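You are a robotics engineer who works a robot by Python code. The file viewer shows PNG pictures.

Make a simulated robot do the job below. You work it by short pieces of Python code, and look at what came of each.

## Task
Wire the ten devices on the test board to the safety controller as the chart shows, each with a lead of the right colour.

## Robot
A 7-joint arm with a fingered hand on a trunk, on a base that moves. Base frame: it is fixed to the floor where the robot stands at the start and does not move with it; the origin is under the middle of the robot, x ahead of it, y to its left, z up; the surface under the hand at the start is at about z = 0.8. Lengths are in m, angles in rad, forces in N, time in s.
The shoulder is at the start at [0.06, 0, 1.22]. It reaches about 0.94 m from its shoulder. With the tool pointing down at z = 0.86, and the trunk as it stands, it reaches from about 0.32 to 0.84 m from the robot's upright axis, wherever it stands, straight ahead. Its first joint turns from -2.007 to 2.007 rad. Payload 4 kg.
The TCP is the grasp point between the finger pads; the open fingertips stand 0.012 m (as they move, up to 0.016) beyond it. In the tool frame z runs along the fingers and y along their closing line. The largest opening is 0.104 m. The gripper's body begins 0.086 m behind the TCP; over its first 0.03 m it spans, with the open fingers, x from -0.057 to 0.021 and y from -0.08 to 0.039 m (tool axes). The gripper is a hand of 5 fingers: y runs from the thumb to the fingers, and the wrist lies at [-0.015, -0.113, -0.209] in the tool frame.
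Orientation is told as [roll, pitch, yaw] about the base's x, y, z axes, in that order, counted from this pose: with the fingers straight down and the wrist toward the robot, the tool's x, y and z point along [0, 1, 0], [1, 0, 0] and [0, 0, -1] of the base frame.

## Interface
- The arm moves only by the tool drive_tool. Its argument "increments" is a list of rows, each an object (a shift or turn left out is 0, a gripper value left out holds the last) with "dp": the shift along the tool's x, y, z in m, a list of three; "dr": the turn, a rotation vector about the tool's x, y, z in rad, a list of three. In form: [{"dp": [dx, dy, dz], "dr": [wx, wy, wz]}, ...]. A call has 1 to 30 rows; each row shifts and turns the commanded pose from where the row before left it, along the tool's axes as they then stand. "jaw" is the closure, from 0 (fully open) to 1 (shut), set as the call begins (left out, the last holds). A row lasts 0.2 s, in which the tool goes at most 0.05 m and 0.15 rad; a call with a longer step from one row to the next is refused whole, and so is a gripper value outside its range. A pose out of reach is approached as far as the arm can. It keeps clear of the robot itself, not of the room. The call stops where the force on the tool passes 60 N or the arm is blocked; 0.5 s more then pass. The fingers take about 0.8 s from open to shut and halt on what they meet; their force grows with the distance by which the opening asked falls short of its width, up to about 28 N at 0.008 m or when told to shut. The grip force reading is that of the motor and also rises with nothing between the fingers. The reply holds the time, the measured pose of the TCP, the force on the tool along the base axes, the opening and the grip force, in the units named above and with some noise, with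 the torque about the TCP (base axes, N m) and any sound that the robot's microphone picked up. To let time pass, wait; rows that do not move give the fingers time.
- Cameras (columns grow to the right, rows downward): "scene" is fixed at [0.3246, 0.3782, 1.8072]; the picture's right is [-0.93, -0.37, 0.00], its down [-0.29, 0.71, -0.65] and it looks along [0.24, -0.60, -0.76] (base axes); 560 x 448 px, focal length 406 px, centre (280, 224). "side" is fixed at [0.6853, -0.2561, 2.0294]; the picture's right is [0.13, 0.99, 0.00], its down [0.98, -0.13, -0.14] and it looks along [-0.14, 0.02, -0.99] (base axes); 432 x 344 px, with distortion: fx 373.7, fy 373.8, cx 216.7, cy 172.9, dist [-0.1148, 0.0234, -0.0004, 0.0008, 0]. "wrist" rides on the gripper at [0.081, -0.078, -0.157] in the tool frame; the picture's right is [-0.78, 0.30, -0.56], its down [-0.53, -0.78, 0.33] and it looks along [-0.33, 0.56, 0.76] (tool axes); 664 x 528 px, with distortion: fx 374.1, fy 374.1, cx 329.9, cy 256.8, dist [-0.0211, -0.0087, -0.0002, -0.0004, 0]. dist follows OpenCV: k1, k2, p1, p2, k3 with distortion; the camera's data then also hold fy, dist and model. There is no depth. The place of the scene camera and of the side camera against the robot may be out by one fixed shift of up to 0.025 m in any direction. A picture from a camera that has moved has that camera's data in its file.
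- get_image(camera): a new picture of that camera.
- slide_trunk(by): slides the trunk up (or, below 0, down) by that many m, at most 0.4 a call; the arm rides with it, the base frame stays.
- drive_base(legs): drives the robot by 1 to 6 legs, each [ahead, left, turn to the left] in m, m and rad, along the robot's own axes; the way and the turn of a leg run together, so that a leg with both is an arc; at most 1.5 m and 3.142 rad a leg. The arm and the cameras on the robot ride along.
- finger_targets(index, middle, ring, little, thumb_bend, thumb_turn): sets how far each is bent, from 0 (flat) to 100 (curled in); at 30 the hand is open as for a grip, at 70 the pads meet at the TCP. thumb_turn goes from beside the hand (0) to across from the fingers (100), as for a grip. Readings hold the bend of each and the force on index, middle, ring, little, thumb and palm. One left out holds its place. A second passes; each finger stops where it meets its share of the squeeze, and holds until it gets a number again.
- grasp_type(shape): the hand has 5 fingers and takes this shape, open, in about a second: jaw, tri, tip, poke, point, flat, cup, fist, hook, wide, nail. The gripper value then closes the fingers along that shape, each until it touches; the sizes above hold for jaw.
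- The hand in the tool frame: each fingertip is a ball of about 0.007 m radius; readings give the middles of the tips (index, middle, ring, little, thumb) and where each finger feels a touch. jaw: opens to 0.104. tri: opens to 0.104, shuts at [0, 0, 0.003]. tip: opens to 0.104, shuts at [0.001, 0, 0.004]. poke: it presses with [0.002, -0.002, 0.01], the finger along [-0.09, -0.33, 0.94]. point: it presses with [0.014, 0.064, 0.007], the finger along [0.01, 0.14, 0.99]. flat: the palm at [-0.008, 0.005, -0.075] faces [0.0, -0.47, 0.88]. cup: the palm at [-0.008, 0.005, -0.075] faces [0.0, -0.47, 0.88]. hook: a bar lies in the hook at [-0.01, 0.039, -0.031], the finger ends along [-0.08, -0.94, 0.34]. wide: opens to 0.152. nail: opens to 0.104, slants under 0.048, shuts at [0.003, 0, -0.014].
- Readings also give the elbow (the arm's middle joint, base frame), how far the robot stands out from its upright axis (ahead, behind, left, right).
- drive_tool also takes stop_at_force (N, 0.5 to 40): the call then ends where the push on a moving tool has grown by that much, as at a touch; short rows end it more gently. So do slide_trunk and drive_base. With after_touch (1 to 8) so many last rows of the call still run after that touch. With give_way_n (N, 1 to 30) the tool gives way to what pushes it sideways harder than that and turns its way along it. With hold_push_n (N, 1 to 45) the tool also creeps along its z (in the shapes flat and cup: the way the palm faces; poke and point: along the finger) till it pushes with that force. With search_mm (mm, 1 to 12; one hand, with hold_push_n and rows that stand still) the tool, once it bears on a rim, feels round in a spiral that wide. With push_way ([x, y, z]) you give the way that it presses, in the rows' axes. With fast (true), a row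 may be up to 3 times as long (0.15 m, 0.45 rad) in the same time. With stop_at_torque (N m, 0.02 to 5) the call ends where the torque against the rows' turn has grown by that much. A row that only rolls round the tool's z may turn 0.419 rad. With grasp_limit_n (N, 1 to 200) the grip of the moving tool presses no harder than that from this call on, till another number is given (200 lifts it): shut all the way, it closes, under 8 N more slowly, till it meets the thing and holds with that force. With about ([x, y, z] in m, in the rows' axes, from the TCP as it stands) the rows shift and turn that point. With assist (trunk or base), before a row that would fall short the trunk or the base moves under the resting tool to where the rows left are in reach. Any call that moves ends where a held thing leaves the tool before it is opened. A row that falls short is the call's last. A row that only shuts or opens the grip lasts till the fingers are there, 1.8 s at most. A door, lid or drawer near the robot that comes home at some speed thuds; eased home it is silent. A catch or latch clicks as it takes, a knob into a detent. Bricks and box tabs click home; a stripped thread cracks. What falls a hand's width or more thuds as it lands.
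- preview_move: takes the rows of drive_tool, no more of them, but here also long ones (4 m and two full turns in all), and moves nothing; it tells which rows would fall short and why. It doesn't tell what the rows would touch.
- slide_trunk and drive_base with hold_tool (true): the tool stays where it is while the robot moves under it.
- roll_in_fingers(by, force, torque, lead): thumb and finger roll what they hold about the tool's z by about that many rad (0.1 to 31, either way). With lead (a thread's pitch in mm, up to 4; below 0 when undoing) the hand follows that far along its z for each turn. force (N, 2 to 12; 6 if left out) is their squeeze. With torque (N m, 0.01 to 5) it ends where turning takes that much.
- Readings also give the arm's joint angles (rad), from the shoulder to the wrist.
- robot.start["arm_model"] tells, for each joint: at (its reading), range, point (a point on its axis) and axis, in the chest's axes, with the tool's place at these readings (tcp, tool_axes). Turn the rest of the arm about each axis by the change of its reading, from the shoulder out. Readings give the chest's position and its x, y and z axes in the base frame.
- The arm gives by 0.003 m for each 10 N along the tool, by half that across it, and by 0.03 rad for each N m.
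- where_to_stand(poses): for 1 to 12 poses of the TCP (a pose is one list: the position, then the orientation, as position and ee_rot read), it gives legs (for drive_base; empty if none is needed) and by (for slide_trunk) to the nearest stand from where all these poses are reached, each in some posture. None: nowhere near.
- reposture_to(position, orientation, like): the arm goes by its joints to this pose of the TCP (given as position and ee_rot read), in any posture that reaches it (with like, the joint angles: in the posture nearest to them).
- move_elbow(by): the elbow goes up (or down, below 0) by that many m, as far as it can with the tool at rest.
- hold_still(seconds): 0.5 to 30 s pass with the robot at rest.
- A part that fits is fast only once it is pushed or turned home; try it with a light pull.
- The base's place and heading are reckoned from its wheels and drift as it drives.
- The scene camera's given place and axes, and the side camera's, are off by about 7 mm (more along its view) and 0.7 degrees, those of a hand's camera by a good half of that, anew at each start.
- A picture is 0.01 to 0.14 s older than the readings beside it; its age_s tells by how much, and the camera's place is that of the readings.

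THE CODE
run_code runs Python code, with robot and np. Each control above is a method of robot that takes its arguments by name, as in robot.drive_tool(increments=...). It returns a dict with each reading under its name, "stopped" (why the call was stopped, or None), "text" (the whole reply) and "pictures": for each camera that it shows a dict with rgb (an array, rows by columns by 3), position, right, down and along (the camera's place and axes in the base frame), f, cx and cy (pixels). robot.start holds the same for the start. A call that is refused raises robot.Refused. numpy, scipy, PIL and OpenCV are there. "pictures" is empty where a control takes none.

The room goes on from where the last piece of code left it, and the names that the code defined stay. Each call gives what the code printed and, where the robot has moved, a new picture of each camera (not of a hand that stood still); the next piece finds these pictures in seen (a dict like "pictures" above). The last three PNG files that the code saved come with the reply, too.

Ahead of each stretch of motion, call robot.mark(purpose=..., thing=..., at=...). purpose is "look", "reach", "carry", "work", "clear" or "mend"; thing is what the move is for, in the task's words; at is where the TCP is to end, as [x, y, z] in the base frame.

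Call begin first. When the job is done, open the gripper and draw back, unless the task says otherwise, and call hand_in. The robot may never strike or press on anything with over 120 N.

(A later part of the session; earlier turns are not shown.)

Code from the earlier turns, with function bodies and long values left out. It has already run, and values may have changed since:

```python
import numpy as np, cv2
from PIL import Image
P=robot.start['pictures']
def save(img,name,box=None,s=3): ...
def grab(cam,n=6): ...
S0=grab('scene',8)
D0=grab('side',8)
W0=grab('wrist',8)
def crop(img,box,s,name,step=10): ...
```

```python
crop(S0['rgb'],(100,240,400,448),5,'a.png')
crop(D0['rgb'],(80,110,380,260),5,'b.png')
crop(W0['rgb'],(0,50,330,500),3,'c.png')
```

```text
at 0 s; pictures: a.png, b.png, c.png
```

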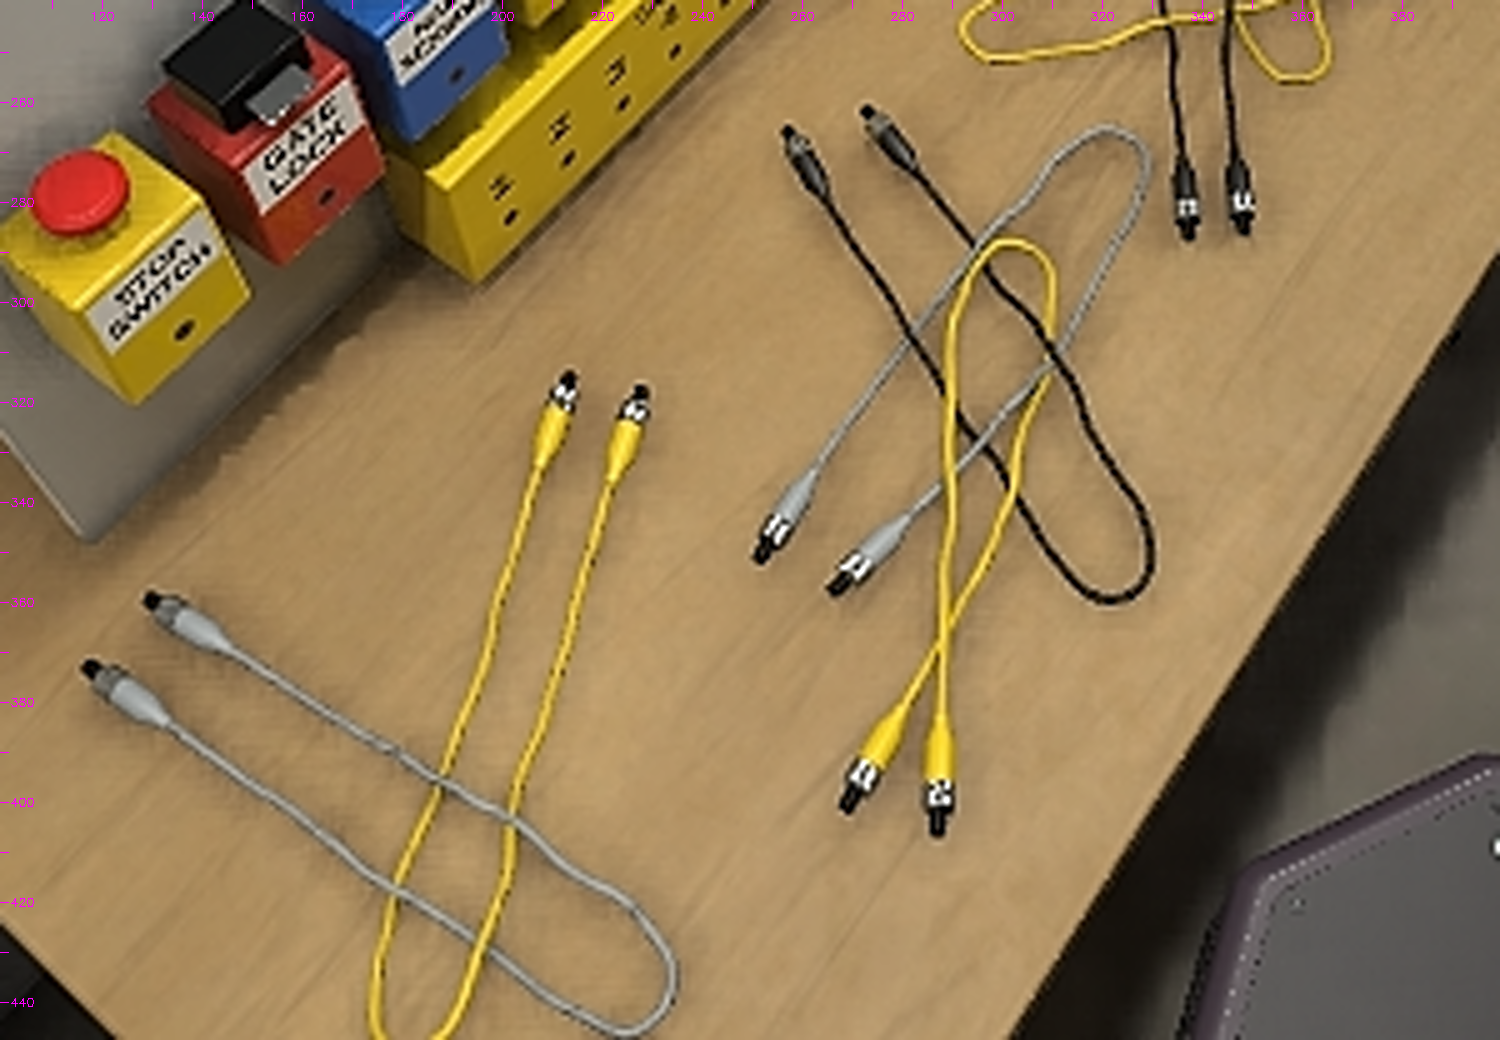

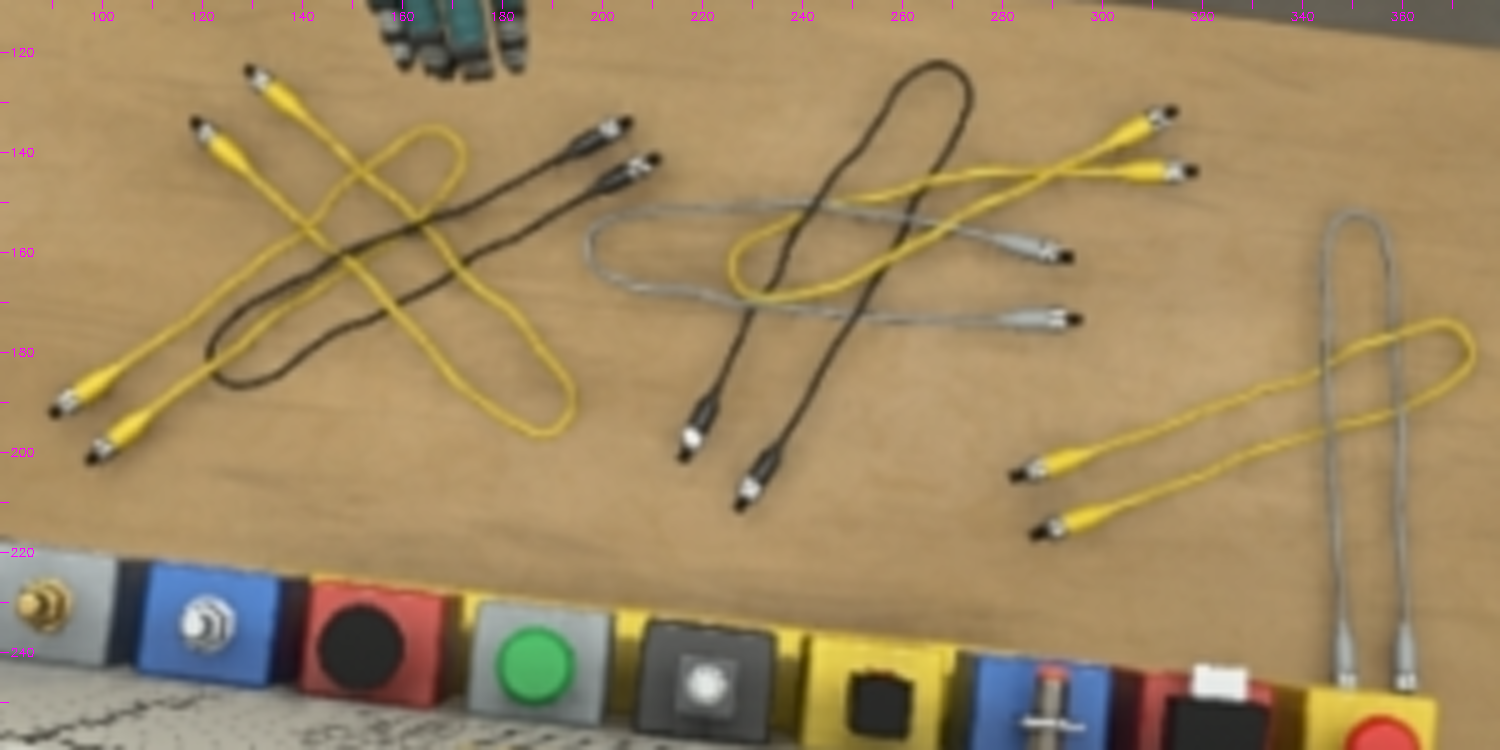

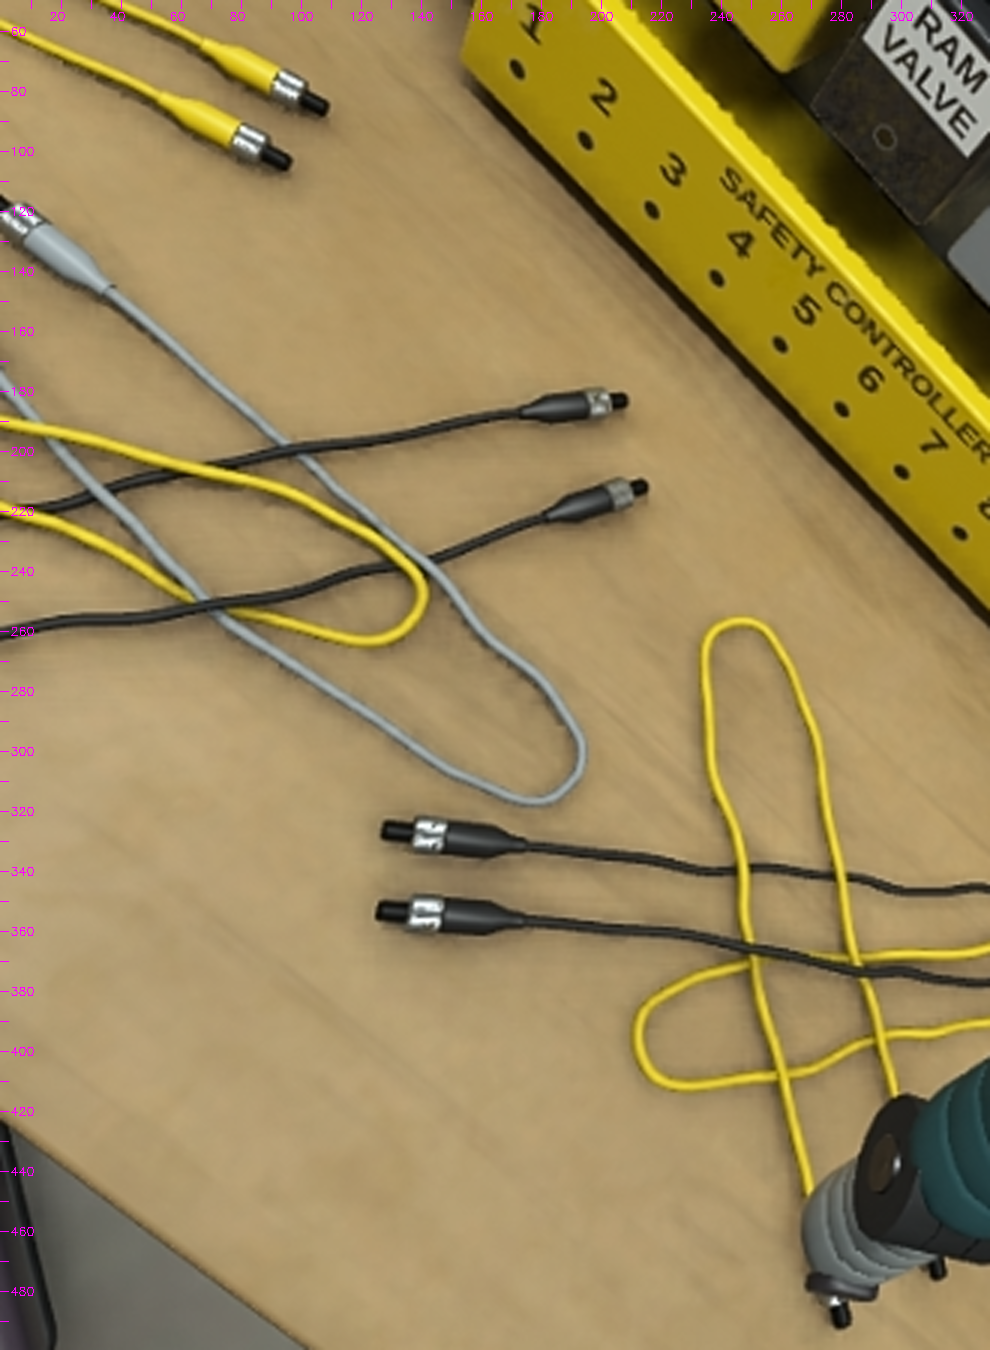

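```python
from scipy.optimize import least_squares
from scipy.spatial.transform import Rotation as Rot
def camR(c):
    M=np.array([c['right'],c['down'],c['along']],float).T
    U,_,Vt=np.linalg.svd(M); return U@Vt
def proj(c,X,d=None):
    R=camR(c); p=np.array(c['position'],float)
    if d is not None:
        p=p+R@d[:3]; R=R@Rot.from_rotvec(d[3:6]).as_matrix()
    Y=(np.atleast_2d(X)-p)@R
    x=Y[:,0]/Y[:,2]; y=Y[:,1]/Y[:,2]
    k=c.get('dist',np.zeros(5)); r2=x*x+y*y; g=1+k[0]*r2+k[1]*r2*r2+k[4]*r2**3
    xd=x*g+2*k[2]*x*y+k[3]*(r2+2*x*x); yd=y*g+k[2]*(r2+2*y*y)+2*k[3]*x*y
    o=np.c_[c['f']*xd+c['cx'],c.get('fy',c['f'])*yd+c['cy']]   # edge-based pixel coordinates
    return o[0] if np.ndim(X)==1 else o
def ray(c,uv,d=None):
    R=camR(c); p=np.array(c['position'],float)
    if d is not None:
        p=p+R@d[:3]; R=R@Rot.from_rotvec(d[3:6]).as_matrix()
    K=np.array([[c['f'],0,c['cx']],[0,c.get('fy',c['f']),c['cy']],[0,0,1.]])
    n=cv2.undistortPoints(np.array(uv,float).reshape(1,1,2),K,np.array(c.get('dist',np.zeros(5)),float)).ravel()
    v=R@np.array([n[0],n[1],1.]); return p,v/np.linalg.norm(v)
def onz(c,uv,z,d=None):
    p,v=ray(c,uv,d); return p+v*(z-p[2])/v[2]
def tri(rays):
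    A=np.zeros((3,3));b=np.zeros(3)
    for p,v in rays:
        M=np.eye(3)-np.outer(v,v);A+=M;b+=M@p
    return np.linalg.solve(A,b)
def C(o,s): return lambda X,Y:(o[0]+X/s,o[1]+Y/s)
sa=C((90,180),8);sb=C((200,90),8);sc=C((100,240),5);s3=C((0,0),3);wa=C((140,0),5);wb=C((0,50),3);w2=C((0,0),2);da=C((80,110),5);d4=C((0,0),4)
obs={
'p1':dict(S=sa(896,828),W=wa(162,366)),'p2':dict(S=sa(989,735),W=wa(276,484)),'p3':dict(S=sa(1077,646),W=wa(387,600)),
'p4':dict(S=sa(1160,562),W=wa(495,714)),'p5':dict(S=sa(1241,481),W=wa(600,825)),'p6':dict(S=sa(1319,403),W=wa(703,932)),
'p7':dict(S=sb(514,1046),W=wa(803,1037)),'p8':dict(S=sb(587,973),W=wa(901,1139)),'p9':dict(S=sb(655,904),W=wa(995,1238)),'p10':dict(S=sb(722,836),W=wa(1086,1334)),
'd4':dict(S=sa(1000,422),W=wa(535,211)),'d6':dict(S=sb(456,828),W=wa(1002,733)),'d7':dict(S=sb(603,688),W=wa(1214,973)),
'YL1':dict(S=sc(571,372),D=da(1031,536),W=wb(328,109)),'YL2':dict(S=sc(642,386),D=da(1011,477),W=wb(290,164)),
'BM1':dict(S=sc(786,128),D=da(738,510),W=wb(628,400)),'BM2':dict(S=sc(866,107),D=da(682,461),W=wb(648,486)),
'GM1':dict(S=sc(758,561),D=da(1082,320)),'GM2':dict(S=sc(832,594),D=da(1073,258)),
'YM1':dict(S=sc(846,811),D=da(1198,172)),'YM2':dict(S=sc(937,834),D=da(1178,110)),
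'BR1':dict(S=sc(1189,239),D=da(660,157),W=wb(383,830)),'BR2':dict(S=sc(1244,234),D=da(632,121),W=wb(377,910)),
'YA1':dict(S=sb(1037,725),D=da(87,462)),'YA2':dict(S=sb(1127,713),D=da(50,414)),
'YB1':dict(S=s3(1160,652),D=da(193,119),W=wb(940,1277)),'YB2':dict(S=s3(1181,688),D=da(247,67),W=wb(843,1326)),
'green':dict(S=sb(371,600),D=da(535,665),W=wa(1268,478)),'red':dict(S=sa(207,780),D=d4(1426,1043)),'horn':dict(S=sb(527,437),D=da(360,648),W=w2(893,287)),
'tFR':dict(S=s3(1383,577),D=d4(213,345)),'tBL':dict(S=s3(78,1044),D=d4(1536,1317)),
'chTL':dict(S=s3(320,305),D=d4(1397,1157)),'chBR':dict(S=s3(852,337),W=w2(1055,390)),
}
cams=dict(S=S0,D=D0,W=W0); names=list(obs)
X0=np.array([tri([ray(cams[k],uv) for k,uv in obs[n].items()]) for n in names])
tips=[n for n in names if n[0] in 'YBG']
def res(x):
    dd=dict(S=x[0:6],D=x[6:12],W=x[12:18]); X=x[19:].reshape(-1,3); r=[]
    for n,p in zip(names,X):
        for k,uv in obs[n].items(): r+=list((proj(cams[k],p,dd[k])-uv)/0.5)
        if n in tips: r.append((p[2]-x[18])/0.0007)
    r+=list(x[0:3]/0.015)+list(x[3:6]/0.012)+list(x[6:9]/0.015)+list(x[9:12]/0.012)+list(x[12:15]/0.003)+list(x[15:18]/0.006)
    return np.array(r)
sol=least_squares(res,np.r_[np.zeros(18),0.807,X0.ravel()])
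print(np.sqrt(np.mean(sol.fun**2)),sol.x[:19].round(4))
dS,dD,dW=sol.x[0:6],sol.x[6:12],sol.x[12:18]
PT=dict(zip(names,sol.x[19:].reshape(-1,3)))
for n in names: print(n,PT[n].round(4))
```

```text
0.24123450244515965 [ 5.800e-03 -7.000e-04  2.000e-04 -8.500e-03 -2.100e-03 -4.100e-03
 -4.500e-03 -6.000e-04 -2.700e-03  3.800e-03 -4.200e-03 -3.000e-04
 -2.000e-04 -3.000e-04  1.000e-04 -2.500e-03 -1.700e-03  9.000e-04
  8.034e-01]
p1 [ 0.7416 -0.0901  0.8395]
p2 [ 0.7298 -0.1357  0.8404]
p3 [ 0.7183 -0.1812  0.8408]
p4 [ 0.7075 -0.2265  0.8399]
p5 [ 0.6962 -0.2719  0.8397]
p6 [ 0.6847 -0.3172  0.8401]
p7 [ 0.6731 -0.3626  0.8406]
p8 [ 0.6614 -0.4079  0.8414]
p9 [ 0.6507 -0.4534  0.8406]
p10 [ 0.639  -0.4981  0.8412]
d4 [ 0.7225 -0.1674  0.9846]
d6 [ 0.6797 -0.3368  0.9853]
d7 [ 0.6592 -0.4219  0.9846]
YL1 [ 0.6787 -0.0344  0.8035]
YL2 [ 0.6389 -0.0416  0.8035]
BM1 [ 0.6359 -0.2243  0.8034]
BM2 [ 0.5987 -0.256   0.8034]
GM1 [0.5409 0.0224 0.8033]
GM2 [0.499  0.0237 0.8033]
YM1 [0.4515 0.1174 0.8033]
YM2 [0.4078 0.1109 0.8034]
BR1 [ 0.3929 -0.2424  0.8033]
BR2 [ 0.3649 -0.2573  0.8032]
YA1 [ 0.5475 -0.6487  0.8034]
YA2 [ 0.5125 -0.6709  0.8034]
YB1 [ 0.3238 -0.5552  0.8034]
YB2 [ 0.2917 -0.5146  0.8034]
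green [ 0.7101 -0.3444  1.0733]
red [0.8153 0.0785 1.0737]
horn [ 0.6901 -0.4289  1.0861]
tFR [ 0.1086 -0.7821  0.7889]
tBL [1.0861 0.2312 0.7969]
chTL [ 0.8118 -0.0625  1.4159]
chBR [ 0.6852 -0.5525  1.1142]
at 0 s; pictures: none, as the robot has not moved
```

```python
pp=np.array([PT['p%d'%i] for i in range(1,11)])
tv=(pp[0]-pp[-1]); tv[2]=0; tv/=np.linalg.norm(tv); nv=np.array([tv[1],-tv[0],0]); zv=np.array([0,0,1.])
RB=np.array([nv,tv,zv])   # base -> board coordinates (n,t,z)
print(np.degrees(np.arctan2(nv[1],nv[0])))
for n in names: print(n,(RB@PT[n]).round(4))
def onn(c,uv,nn,d=None):
    p,v=ray(c,uv,d); return p+v*(nn-nv@p)/(nv@v)
print('board BL',RB@onz(S0,s3(352,1047),0.796,dS))
print('board BR',RB@onz(S0,sb(925,535),0.796,dS), RB@onn(S0,sb(925,535),0.801,dS), RB@onn(S0,s3(985,10),0.801,dS))
for nm,uv in dict(greytip=d4(542,1158),greytail=d4(610,1161),gmid=d4(830,1155),gend=d4(965,1178),b1=d4(712,1145),b2=d4(740,1170),b3=d4(920,1185),b4=d4(1060,1176),footR=d4(320,1142),footR0=d4(335,1090),footL=d4(1297,1255),tBR=d4(78,1155),tFL=d4(1578,487)).items():
    print(nm,(RB@onz(D0,uv,0.80,dD)).round(3))
print('top',RB@onn(D0,d4(700,1090),0.801,dD), RB@onz(D0,d4(700,1125),1.43,dD))
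crop(D0['rgb'],(0,230,160,344),9,'a.png')
crop(D0['rgb'],(272,240,432,344),9,'b.png')
g=np.clip((D0['rgb'].astype(float)/255)**0.55*255,0,255).astype(np.uint8)
crop(g,(120,265,300,320),9,'c.png')
```

```text
-14.117217246073679
p1 [0.7412 0.0935 0.8395]
p2 [0.7408 0.0464 0.8404]
p3 [ 7.408e-01 -5.000e-04  8.408e-01]
p4 [ 0.7414 -0.0471  0.8399]
p5 [ 0.7414 -0.0939  0.8397]
p6 [ 0.7414 -0.1406  0.8401]
p7 [ 0.7412 -0.1874  0.8406]
p8 [ 0.7409 -0.2343  0.8414]
p9 [ 0.7416 -0.281   0.8406]
p10 [ 0.7412 -0.3273  0.8412]
d4 [0.7416 0.0138 0.9846]
d6 [ 0.7413 -0.1608  0.9853]
d7 [ 0.7421 -0.2484  0.9846]
YL1 [0.6666 0.1322 0.8035]
YL2 [0.6298 0.1155 0.8035]
BM1 [ 0.6714 -0.0624  0.8034]
BM2 [ 0.643  -0.1022  0.8034]
GM1 [0.5191 0.1537 0.8033]
GM2 [0.4781 0.1447 0.8033]
YM1 [0.4092 0.224  0.8033]
YM2 [0.3684 0.207  0.8034]
BR1 [ 0.4402 -0.1392  0.8033]
BR2 [ 0.4166 -0.1605  0.8032]
YA1 [ 0.6891 -0.4955  0.8034]
YA2 [ 0.6607 -0.5257  0.8034]
YB1 [ 0.4494 -0.4595  0.8034]
YB2 [ 0.4084 -0.428   0.8034]
green [ 0.7726 -0.1608  1.0733]
red [0.7716 0.275  1.0737]
horn [ 0.7739 -0.2476  1.0861]
tFR [ 0.2961 -0.732   0.7889]
tBL [0.9969 0.4891 0.7969]
chTL [0.8025 0.1373 1.4159]
chBR [ 0.7992 -0.3687  1.1142]
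board BL [0.80514783 0.35072742 0.796     ]
board BR [ 0.80288995 -0.57990752  0.796     ] [ 0.801      -0.57660417  0.79926977] [ 0.801      -0.57105992  1.34513471]
greytip [ 0.954 -0.33   0.8  ]
greytail [ 0.95  -0.275  0.8  ]
gmid [ 0.923 -0.099  0.8  ]
gend [0.929 0.011 0.8  ]
b1 [ 0.927 -0.194  0.8  ]
b2 [ 0.944 -0.169  0.8  ]
b3 [ 0.939 -0.024  0.8  ]
b4 [0.92  0.087 0.8  ]
footR [ 0.966 -0.515  0.8  ]
footR0 [ 0.923 -0.509  0.8  ]
footL [0.964 0.285 0.8  ]
tBR [ 1.007 -0.721  0.8  ]
tFL [0.296 0.485 0.8  ]
top [ 0.801      -0.14368373  1.45375989] [ 0.81759581 -0.14440919  1.43      ]
at 0 s; pictures: a.png, b.png, c.png
```

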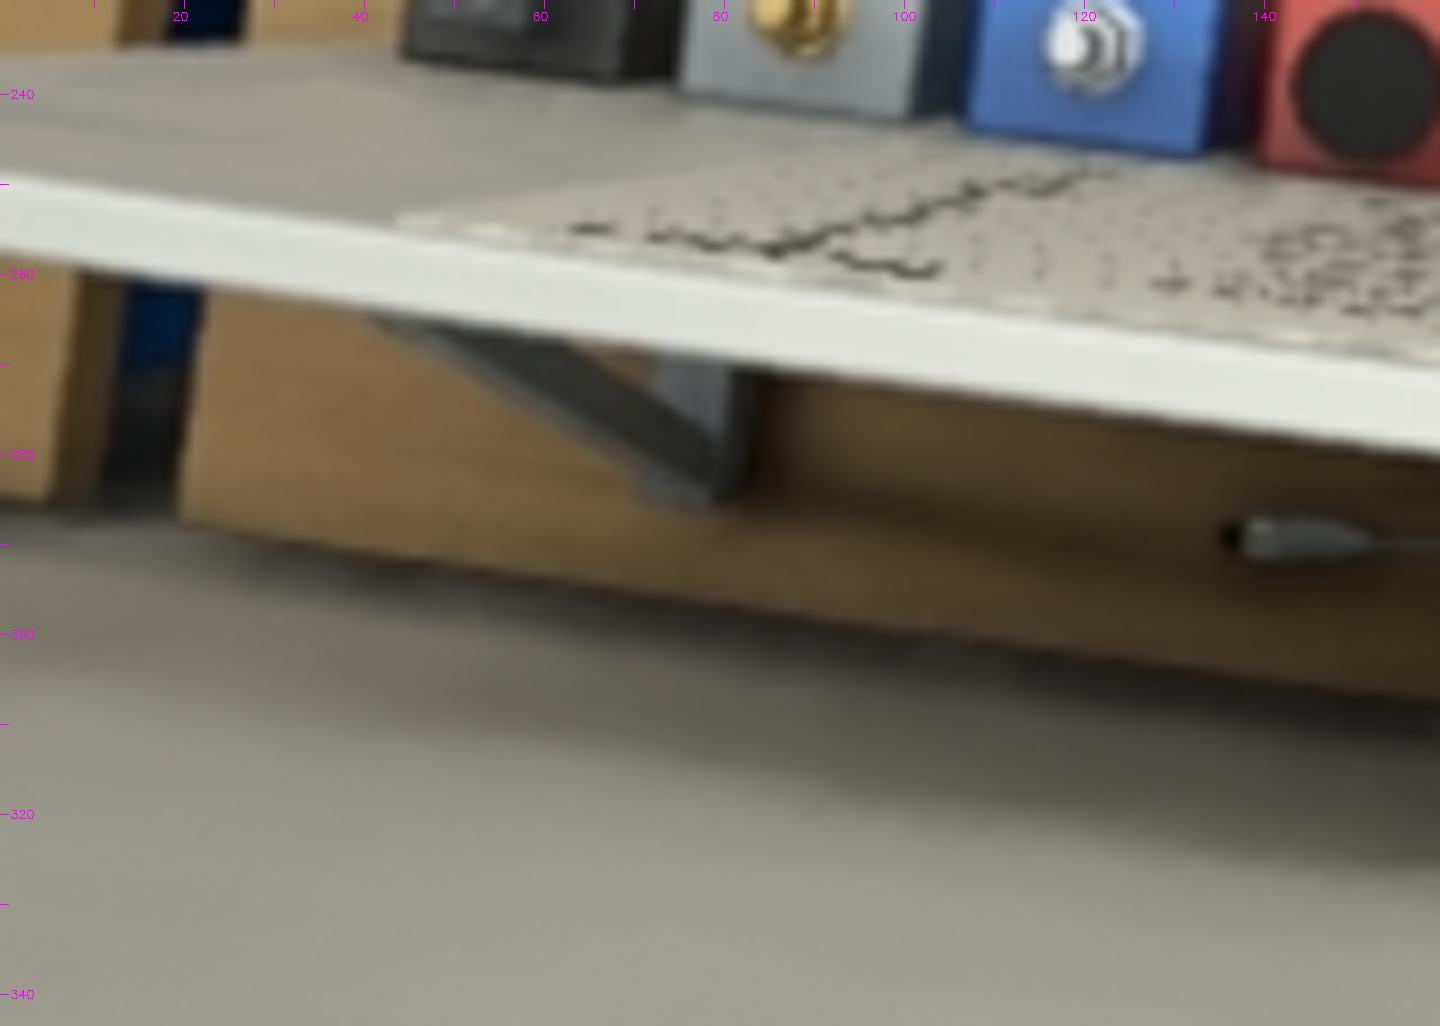

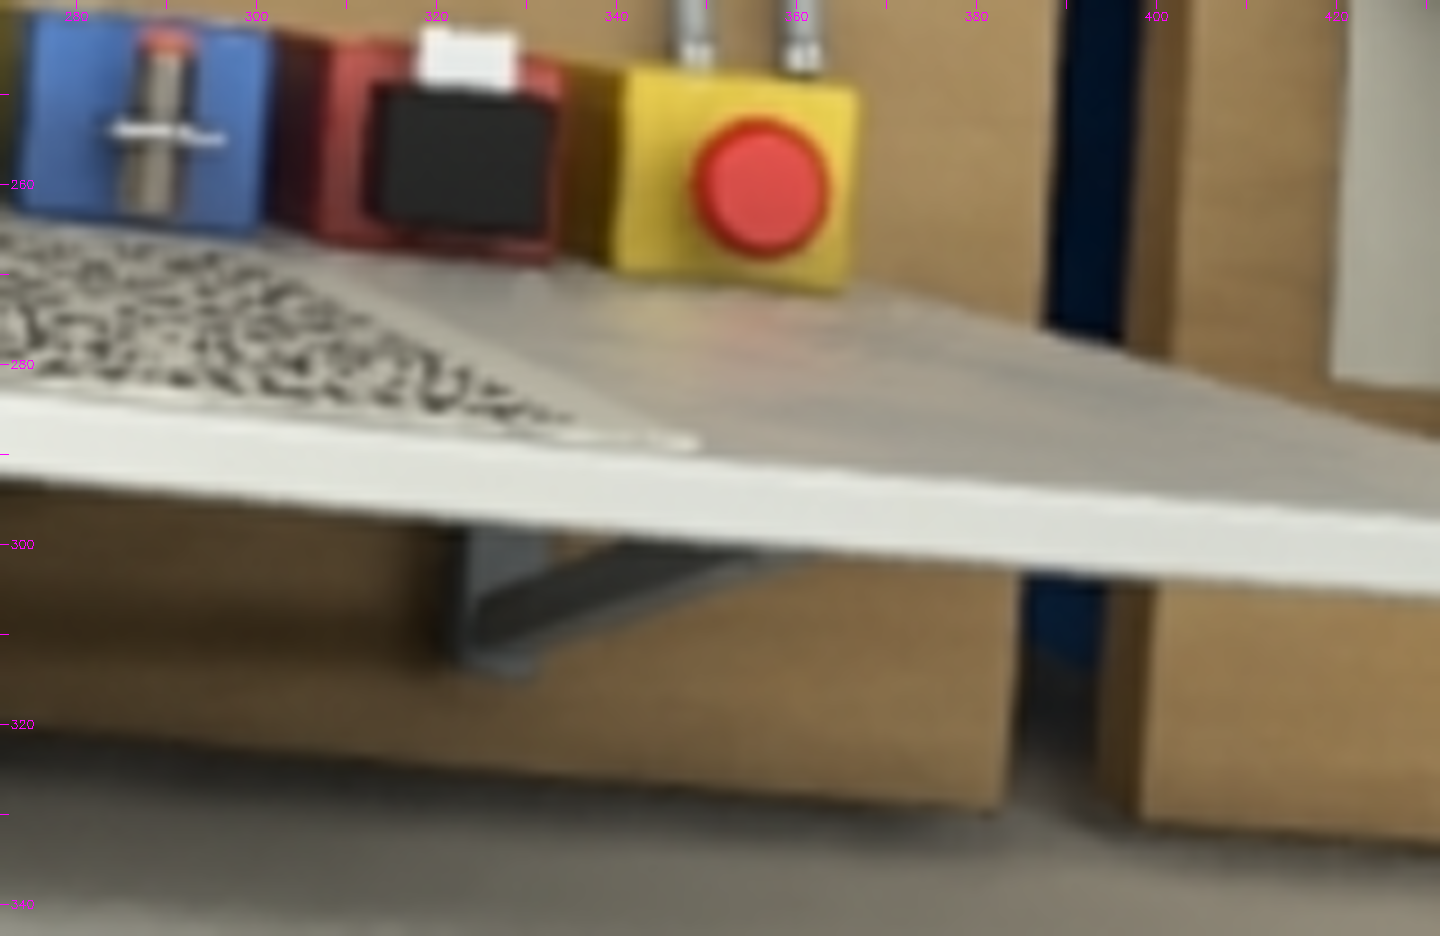

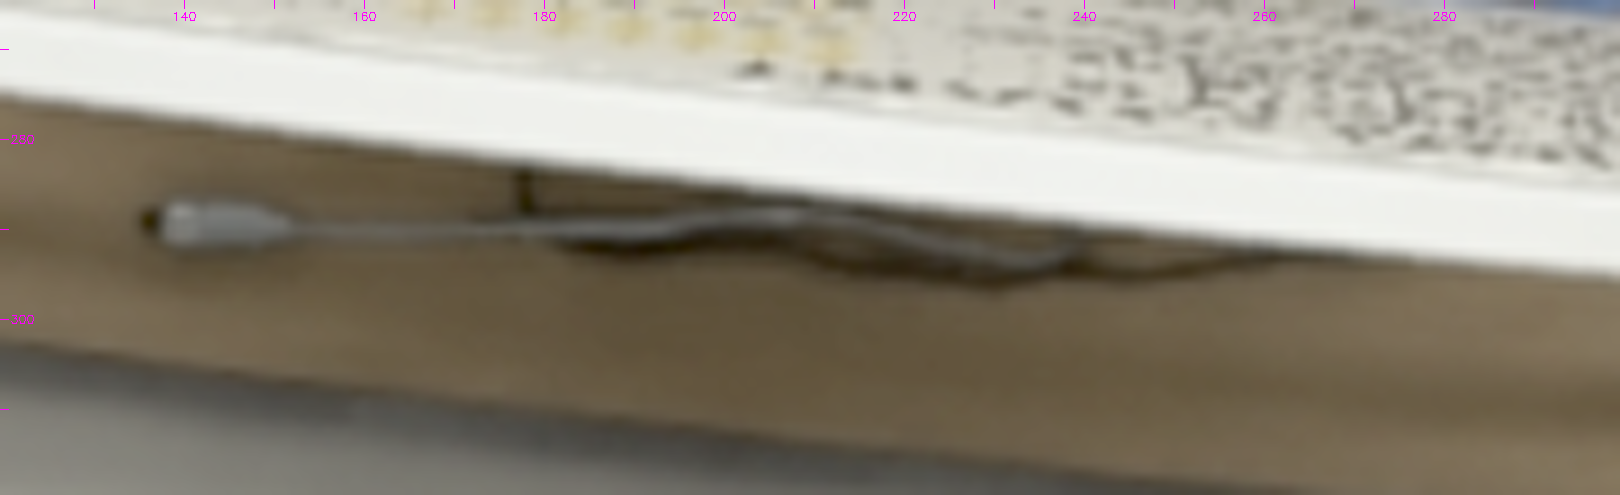

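```python
for z in (0.1,0.15,0.2,0.25):
    print(z,[onz(D0,d4(*uv),z,dD)[:2].round(3) for uv in [(922,315),(1070,297),(793,290),(1215,380),(888,162),(1185,230)]])
for z in (1.0,1.05,1.1,1.15):
    print('chest',z,[onz(D0,d4(*uv),z,dD)[:2].round(3) for uv in [(1010,100),(1090,118),(1380,10),(965,10)]])
AM=robot.start['arm_model']
AP=np.array(AM['point']);AX=np.array(AM['axis']);AX/=np.linalg.norm(AX,axis=1)[:,None];Q0=np.array(AM['at']);QR=np.array(AM['range'])
T0=np.array(AM['tcp']);R0t=np.array(AM['tool_axes']).T
U,_,Vt=np.linalg.svd(R0t);R0t=U@Vt
def rodr(a,th):
    K=np.array([[0,-a[2],a[1]],[a[2],0,-a[0]],[-a[1],a[0],0]]);return np.eye(3)+np.sin(th)*K+(1-np.cos(th))*K@K
def fk(q,full=False):
    R=np.eye(3);p=np.zeros(3);pts=[];axs=[]
    for i in range(7):
        pts.append(R@AP[i]+p);axs.append(R@AX[i])
        Ri=rodr(AX[i],q[i]-Q0[i]); p=R@(AP[i]-Ri@AP[i])+p; R=R@Ri
    if full: return R@T0+p,R@R0t,np.array(pts),np.array(axs)
    return R@T0+p,R@R0t
p,R,pts,axs=fk(np.zeros(7),True);print(p,R.round(2),pts.round(3),axs.round(2))
print(np.linalg.norm(AP[3]-AP[1]),np.linalg.norm(AP[5]-AP[3]),np.linalg.norm(T0-AP[5]))
crop(D0['rgb'],(110,0,360,130),6,'a.png')
crop(S0['rgb'],(330,0,560,200),6,'b.png')
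```

```text
0.1 [array([-0.108, -0.086]), array([-0.108,  0.119]), array([-0.169, -0.256]), array([0.036, 0.297]), array([-0.342, -0.101]), array([-0.187,  0.295])]
0.15 [array([-0.088, -0.09 ]), array([-0.088,  0.11 ]), array([-0.147, -0.256]), array([0.053, 0.283]), array([-0.315, -0.105]), array([-0.164,  0.281])]
0.2 [array([-0.067, -0.095]), array([-0.067,  0.1  ]), array([-0.125, -0.256]), array([0.069, 0.268]), array([-0.288, -0.109]), array([-0.141,  0.266])]
0.25 [array([-0.047, -0.099]), array([-0.046,  0.09 ]), array([-0.103, -0.257]), array([0.086, 0.254]), array([-0.262, -0.113]), array([-0.119,  0.252])]
chest 1.0 [array([ 0.097, -0.077]), array([ 0.12 , -0.019]), array([0.053, 0.223]), array([ 0.017, -0.099])]
chest 1.05 [array([ 0.126, -0.086]), array([ 0.147, -0.031]), array([0.084, 0.199]), array([ 0.049, -0.107])]
chest 1.1 [array([ 0.154, -0.095]), array([ 0.175, -0.042]), array([0.115, 0.176]), array([ 0.081, -0.115])]
chest 1.15 [array([ 0.183, -0.103]), array([ 0.202, -0.054]), array([0.145, 0.153]), array([ 0.114, -0.122])]
[0.09386045 0.01580819 0.93555448] [[ 0.  -0.8  0.6]
 [ 1.   0.   0. ]
 [-0.   0.6  0.8]] [[ 0.059  0.    -0.1  ]
 [ 0.059  0.     0.   ]
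 [ 0.059  0.001  0.105]
 [ 0.059  0.001  0.35 ]
 [ 0.059  0.001  0.462]
 [ 0.059  0.001  0.7  ]
 [ 0.059  0.001  0.77 ]] [[ 0. -0. -1.]
 [-0.  1. -0.]
 [-0.  0.  1.]
 [ 0.  1. -0.]
 [-0.  0.  1.]
 [ 0.  1. -0.]
 [-0.  0.  1.]]
0.35002905593678935 0.3500682362054575 0.23843191900414676
at 0 s; pictures: a.png, b.png
```

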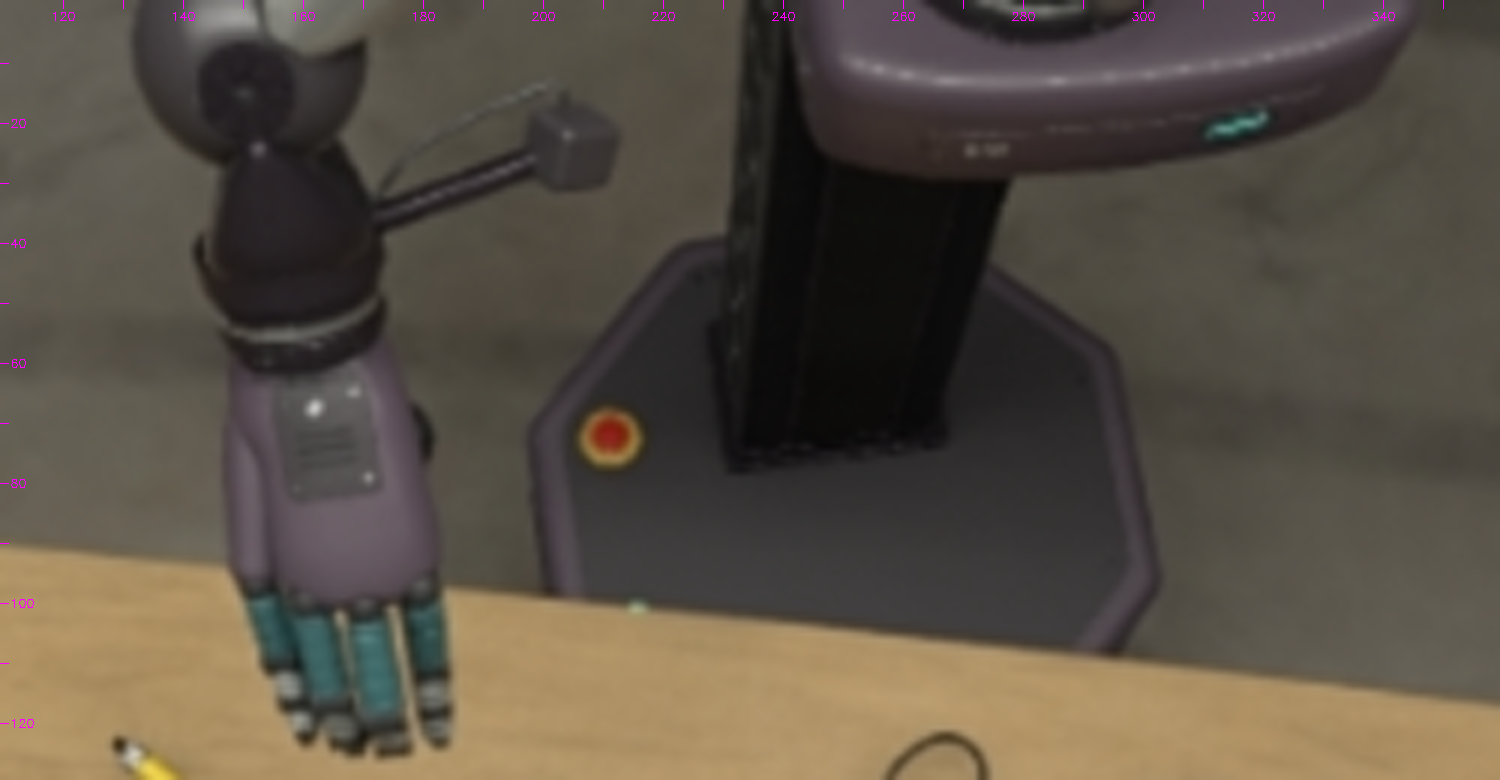

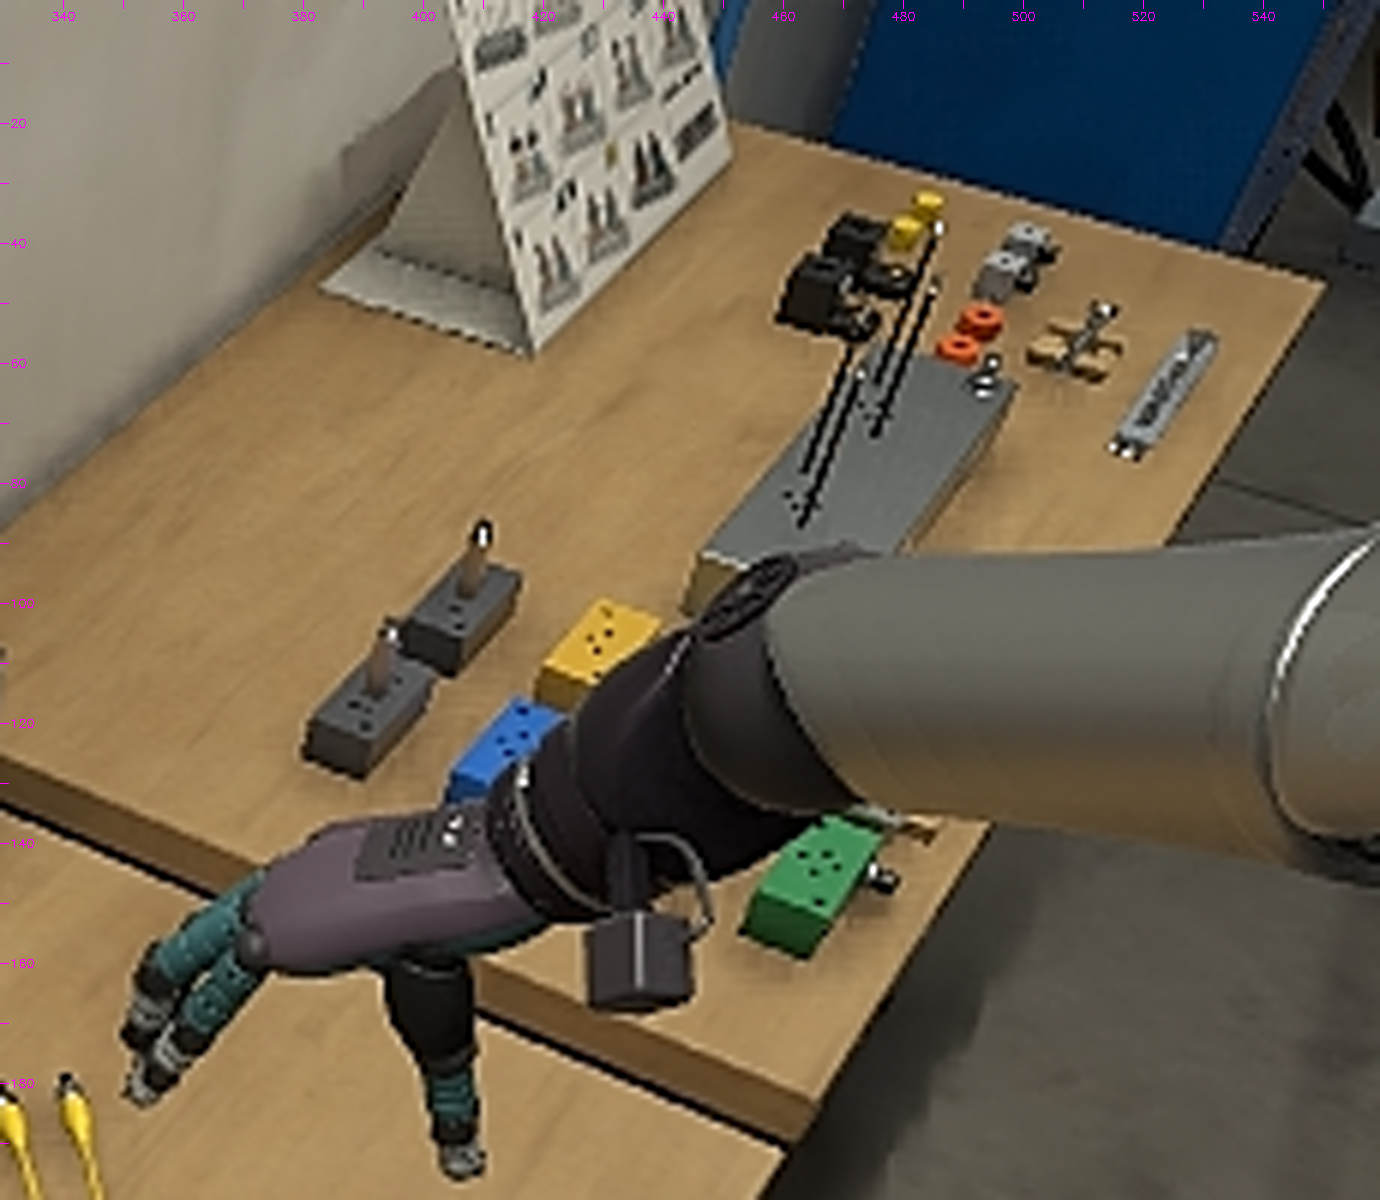

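```python
RREF=np.array([[0,1,0],[1,0,0],[0,0,-1.]]).T
def e2R(e): return Rot.from_euler('xyz',e).as_matrix()@RREF
def R2e(R): return Rot.from_matrix(R@RREF.T).as_euler('xyz')
LAST=robot.start
def upd(r):
    global LAST
    LAST=r; return r
def cur(): return np.array(LAST['position'],float), e2R(LAST['ee_rot'])
def B2W(b): return RB.T@np.array(b,float)
def show(r,keys=('t','stopped','ft_force','moment','finger_gap','grip_force','finger forces','joint angles')):
    print('TCP(board)',(RB@np.array(r['position'])).round(4),{k:r.get(k) for k in keys})
robot.mark(purpose='reach',thing='plug of a black lead',at=list(PT['BM2']))
r=upd(robot.grasp_type(shape='tip')); print(r['text'])
```

```text
t: 0.9
position: [0.3604, -0.3177, 1.1548]
ee_rot: [0.0, 0.002, 0.001]
ft_force: [-0.6, -0.6, -0.1]
moment: [-0.01, 0.01, -0.02]
finger_gap: 0.1027
grip_force: 0.0
shape: tip
bend: [31.0, 90.0, 92.0, 92.0, 30.0, 97.0]
finger forces: [0.0, 0.0, 0.0, 0.1, 0.1, 0.0]
fingertips: [[0.0012, 0.0574, 0.0034], [-0.0096, -0.0034, -0.0433], [-0.0253, -0.0071, -0.049], [-0.0384, -0.0083, -0.0563], [-0.0001, -0.0591, 0.0018]]
joint angles: [1.065, 0.26, 0.002, 1.897, 0.806, 0.813, -1.583]
elbow: [0.1043, -0.0803, 1.5586]
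trunk travel left (down, up): [-0.8, 0.19]
robot x, y, heading: [0.0015, 0.0028, -0.003]
stands out: [0.427, 0.276, 0.276, 0.381]
chest position: [0.0007, -0.0009, 1.2202]
chest axes: [[1.0, 0.0, -0.0006], [0.0, 1.0, 0.0003], [0.0006, -0.0003, 1.0]]
at 1 s; pictures: scene, wrist, side
```

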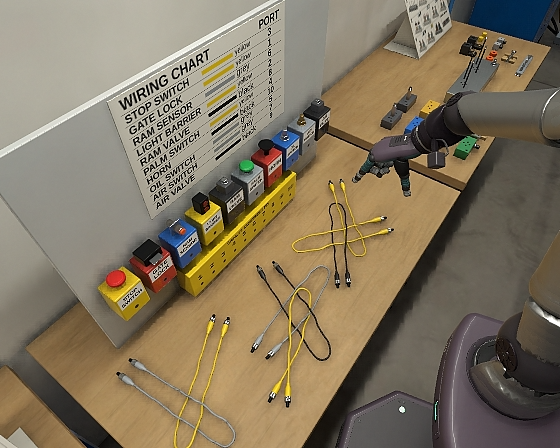

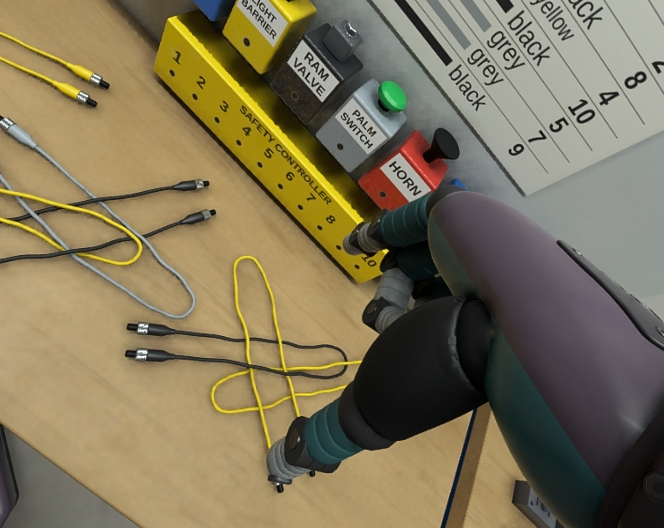

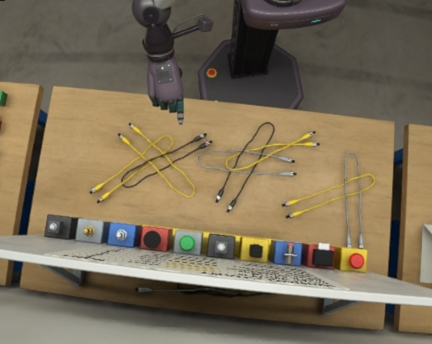

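```python
p0,Rt0=np.array(robot.start['position']),e2R(robot.start['ee_rot'])
cc=tri([ray(D0,C((110,0),6)(573,145),dD),ray(S0,C((330,0),6)(638,962),dS)])
print('cam cube in tool',(Rt0.T@(cc-p0)).round(4), 'optical',(Rt0.T@(W0['position']-p0)).round(4))
print('cam axes in tool',(Rt0.T@camR(W0)).round(4))
W1=seen['wrist'];p1,Rt1=cur()
print((Rt1.T@(W1['position']-p1)).round(4),(Rt1.T@camR(W1)).round(4))
im=W1['rgb'].copy()
for ft in LAST['fingertips']:
    u=proj(W1,p1+Rt1@np.array(ft),dW);print(u)
    cv2.circle(im,tuple(int(x) for x in u-0.5),2,(255,0,0),-1)
crop(im,(240,180,500,500),4,'a.png')
def ontool(c,uv,axis,val,p,R,d=None):
    o,v=ray(c,uv,d);o=R.T@(o-p);v=R.T@v;return o+v*(val-o[axis])/v[axis]
print(ontool(W1,(378,315),0,-0.010,p1,Rt1,dW),ontool(W1,(398,270),0,-0.010,p1,Rt1,dW))
crop(seen['scene']['rgb'],(340,120,460,210),10,'b.png')
```

```text
cam cube in tool [ 0.0863 -0.0902 -0.1757] optical [ 0.0807 -0.0781 -0.1571]
cam axes in tool [[-0.7754 -0.5346 -0.336 ]
 [ 0.2954 -0.7774  0.5553]
 [-0.558   0.3313  0.7608]]
[ 0.0807 -0.0784 -0.1569] [[-0.7755 -0.5344 -0.3361]
 [ 0.2943 -0.777   0.5564]
 [-0.5585  0.3326  0.7599]]
[351.03037517 240.09656194]
[398.62415822 321.96434843]
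[432.84782619 344.51139074]
[467.08519716 358.52064158]
[283.56168248 446.24222737]
[-0.01        0.00429381 -0.02686055] [-0.01        0.02812464 -0.03370323]
at 1 s; pictures: a.png, b.png
```

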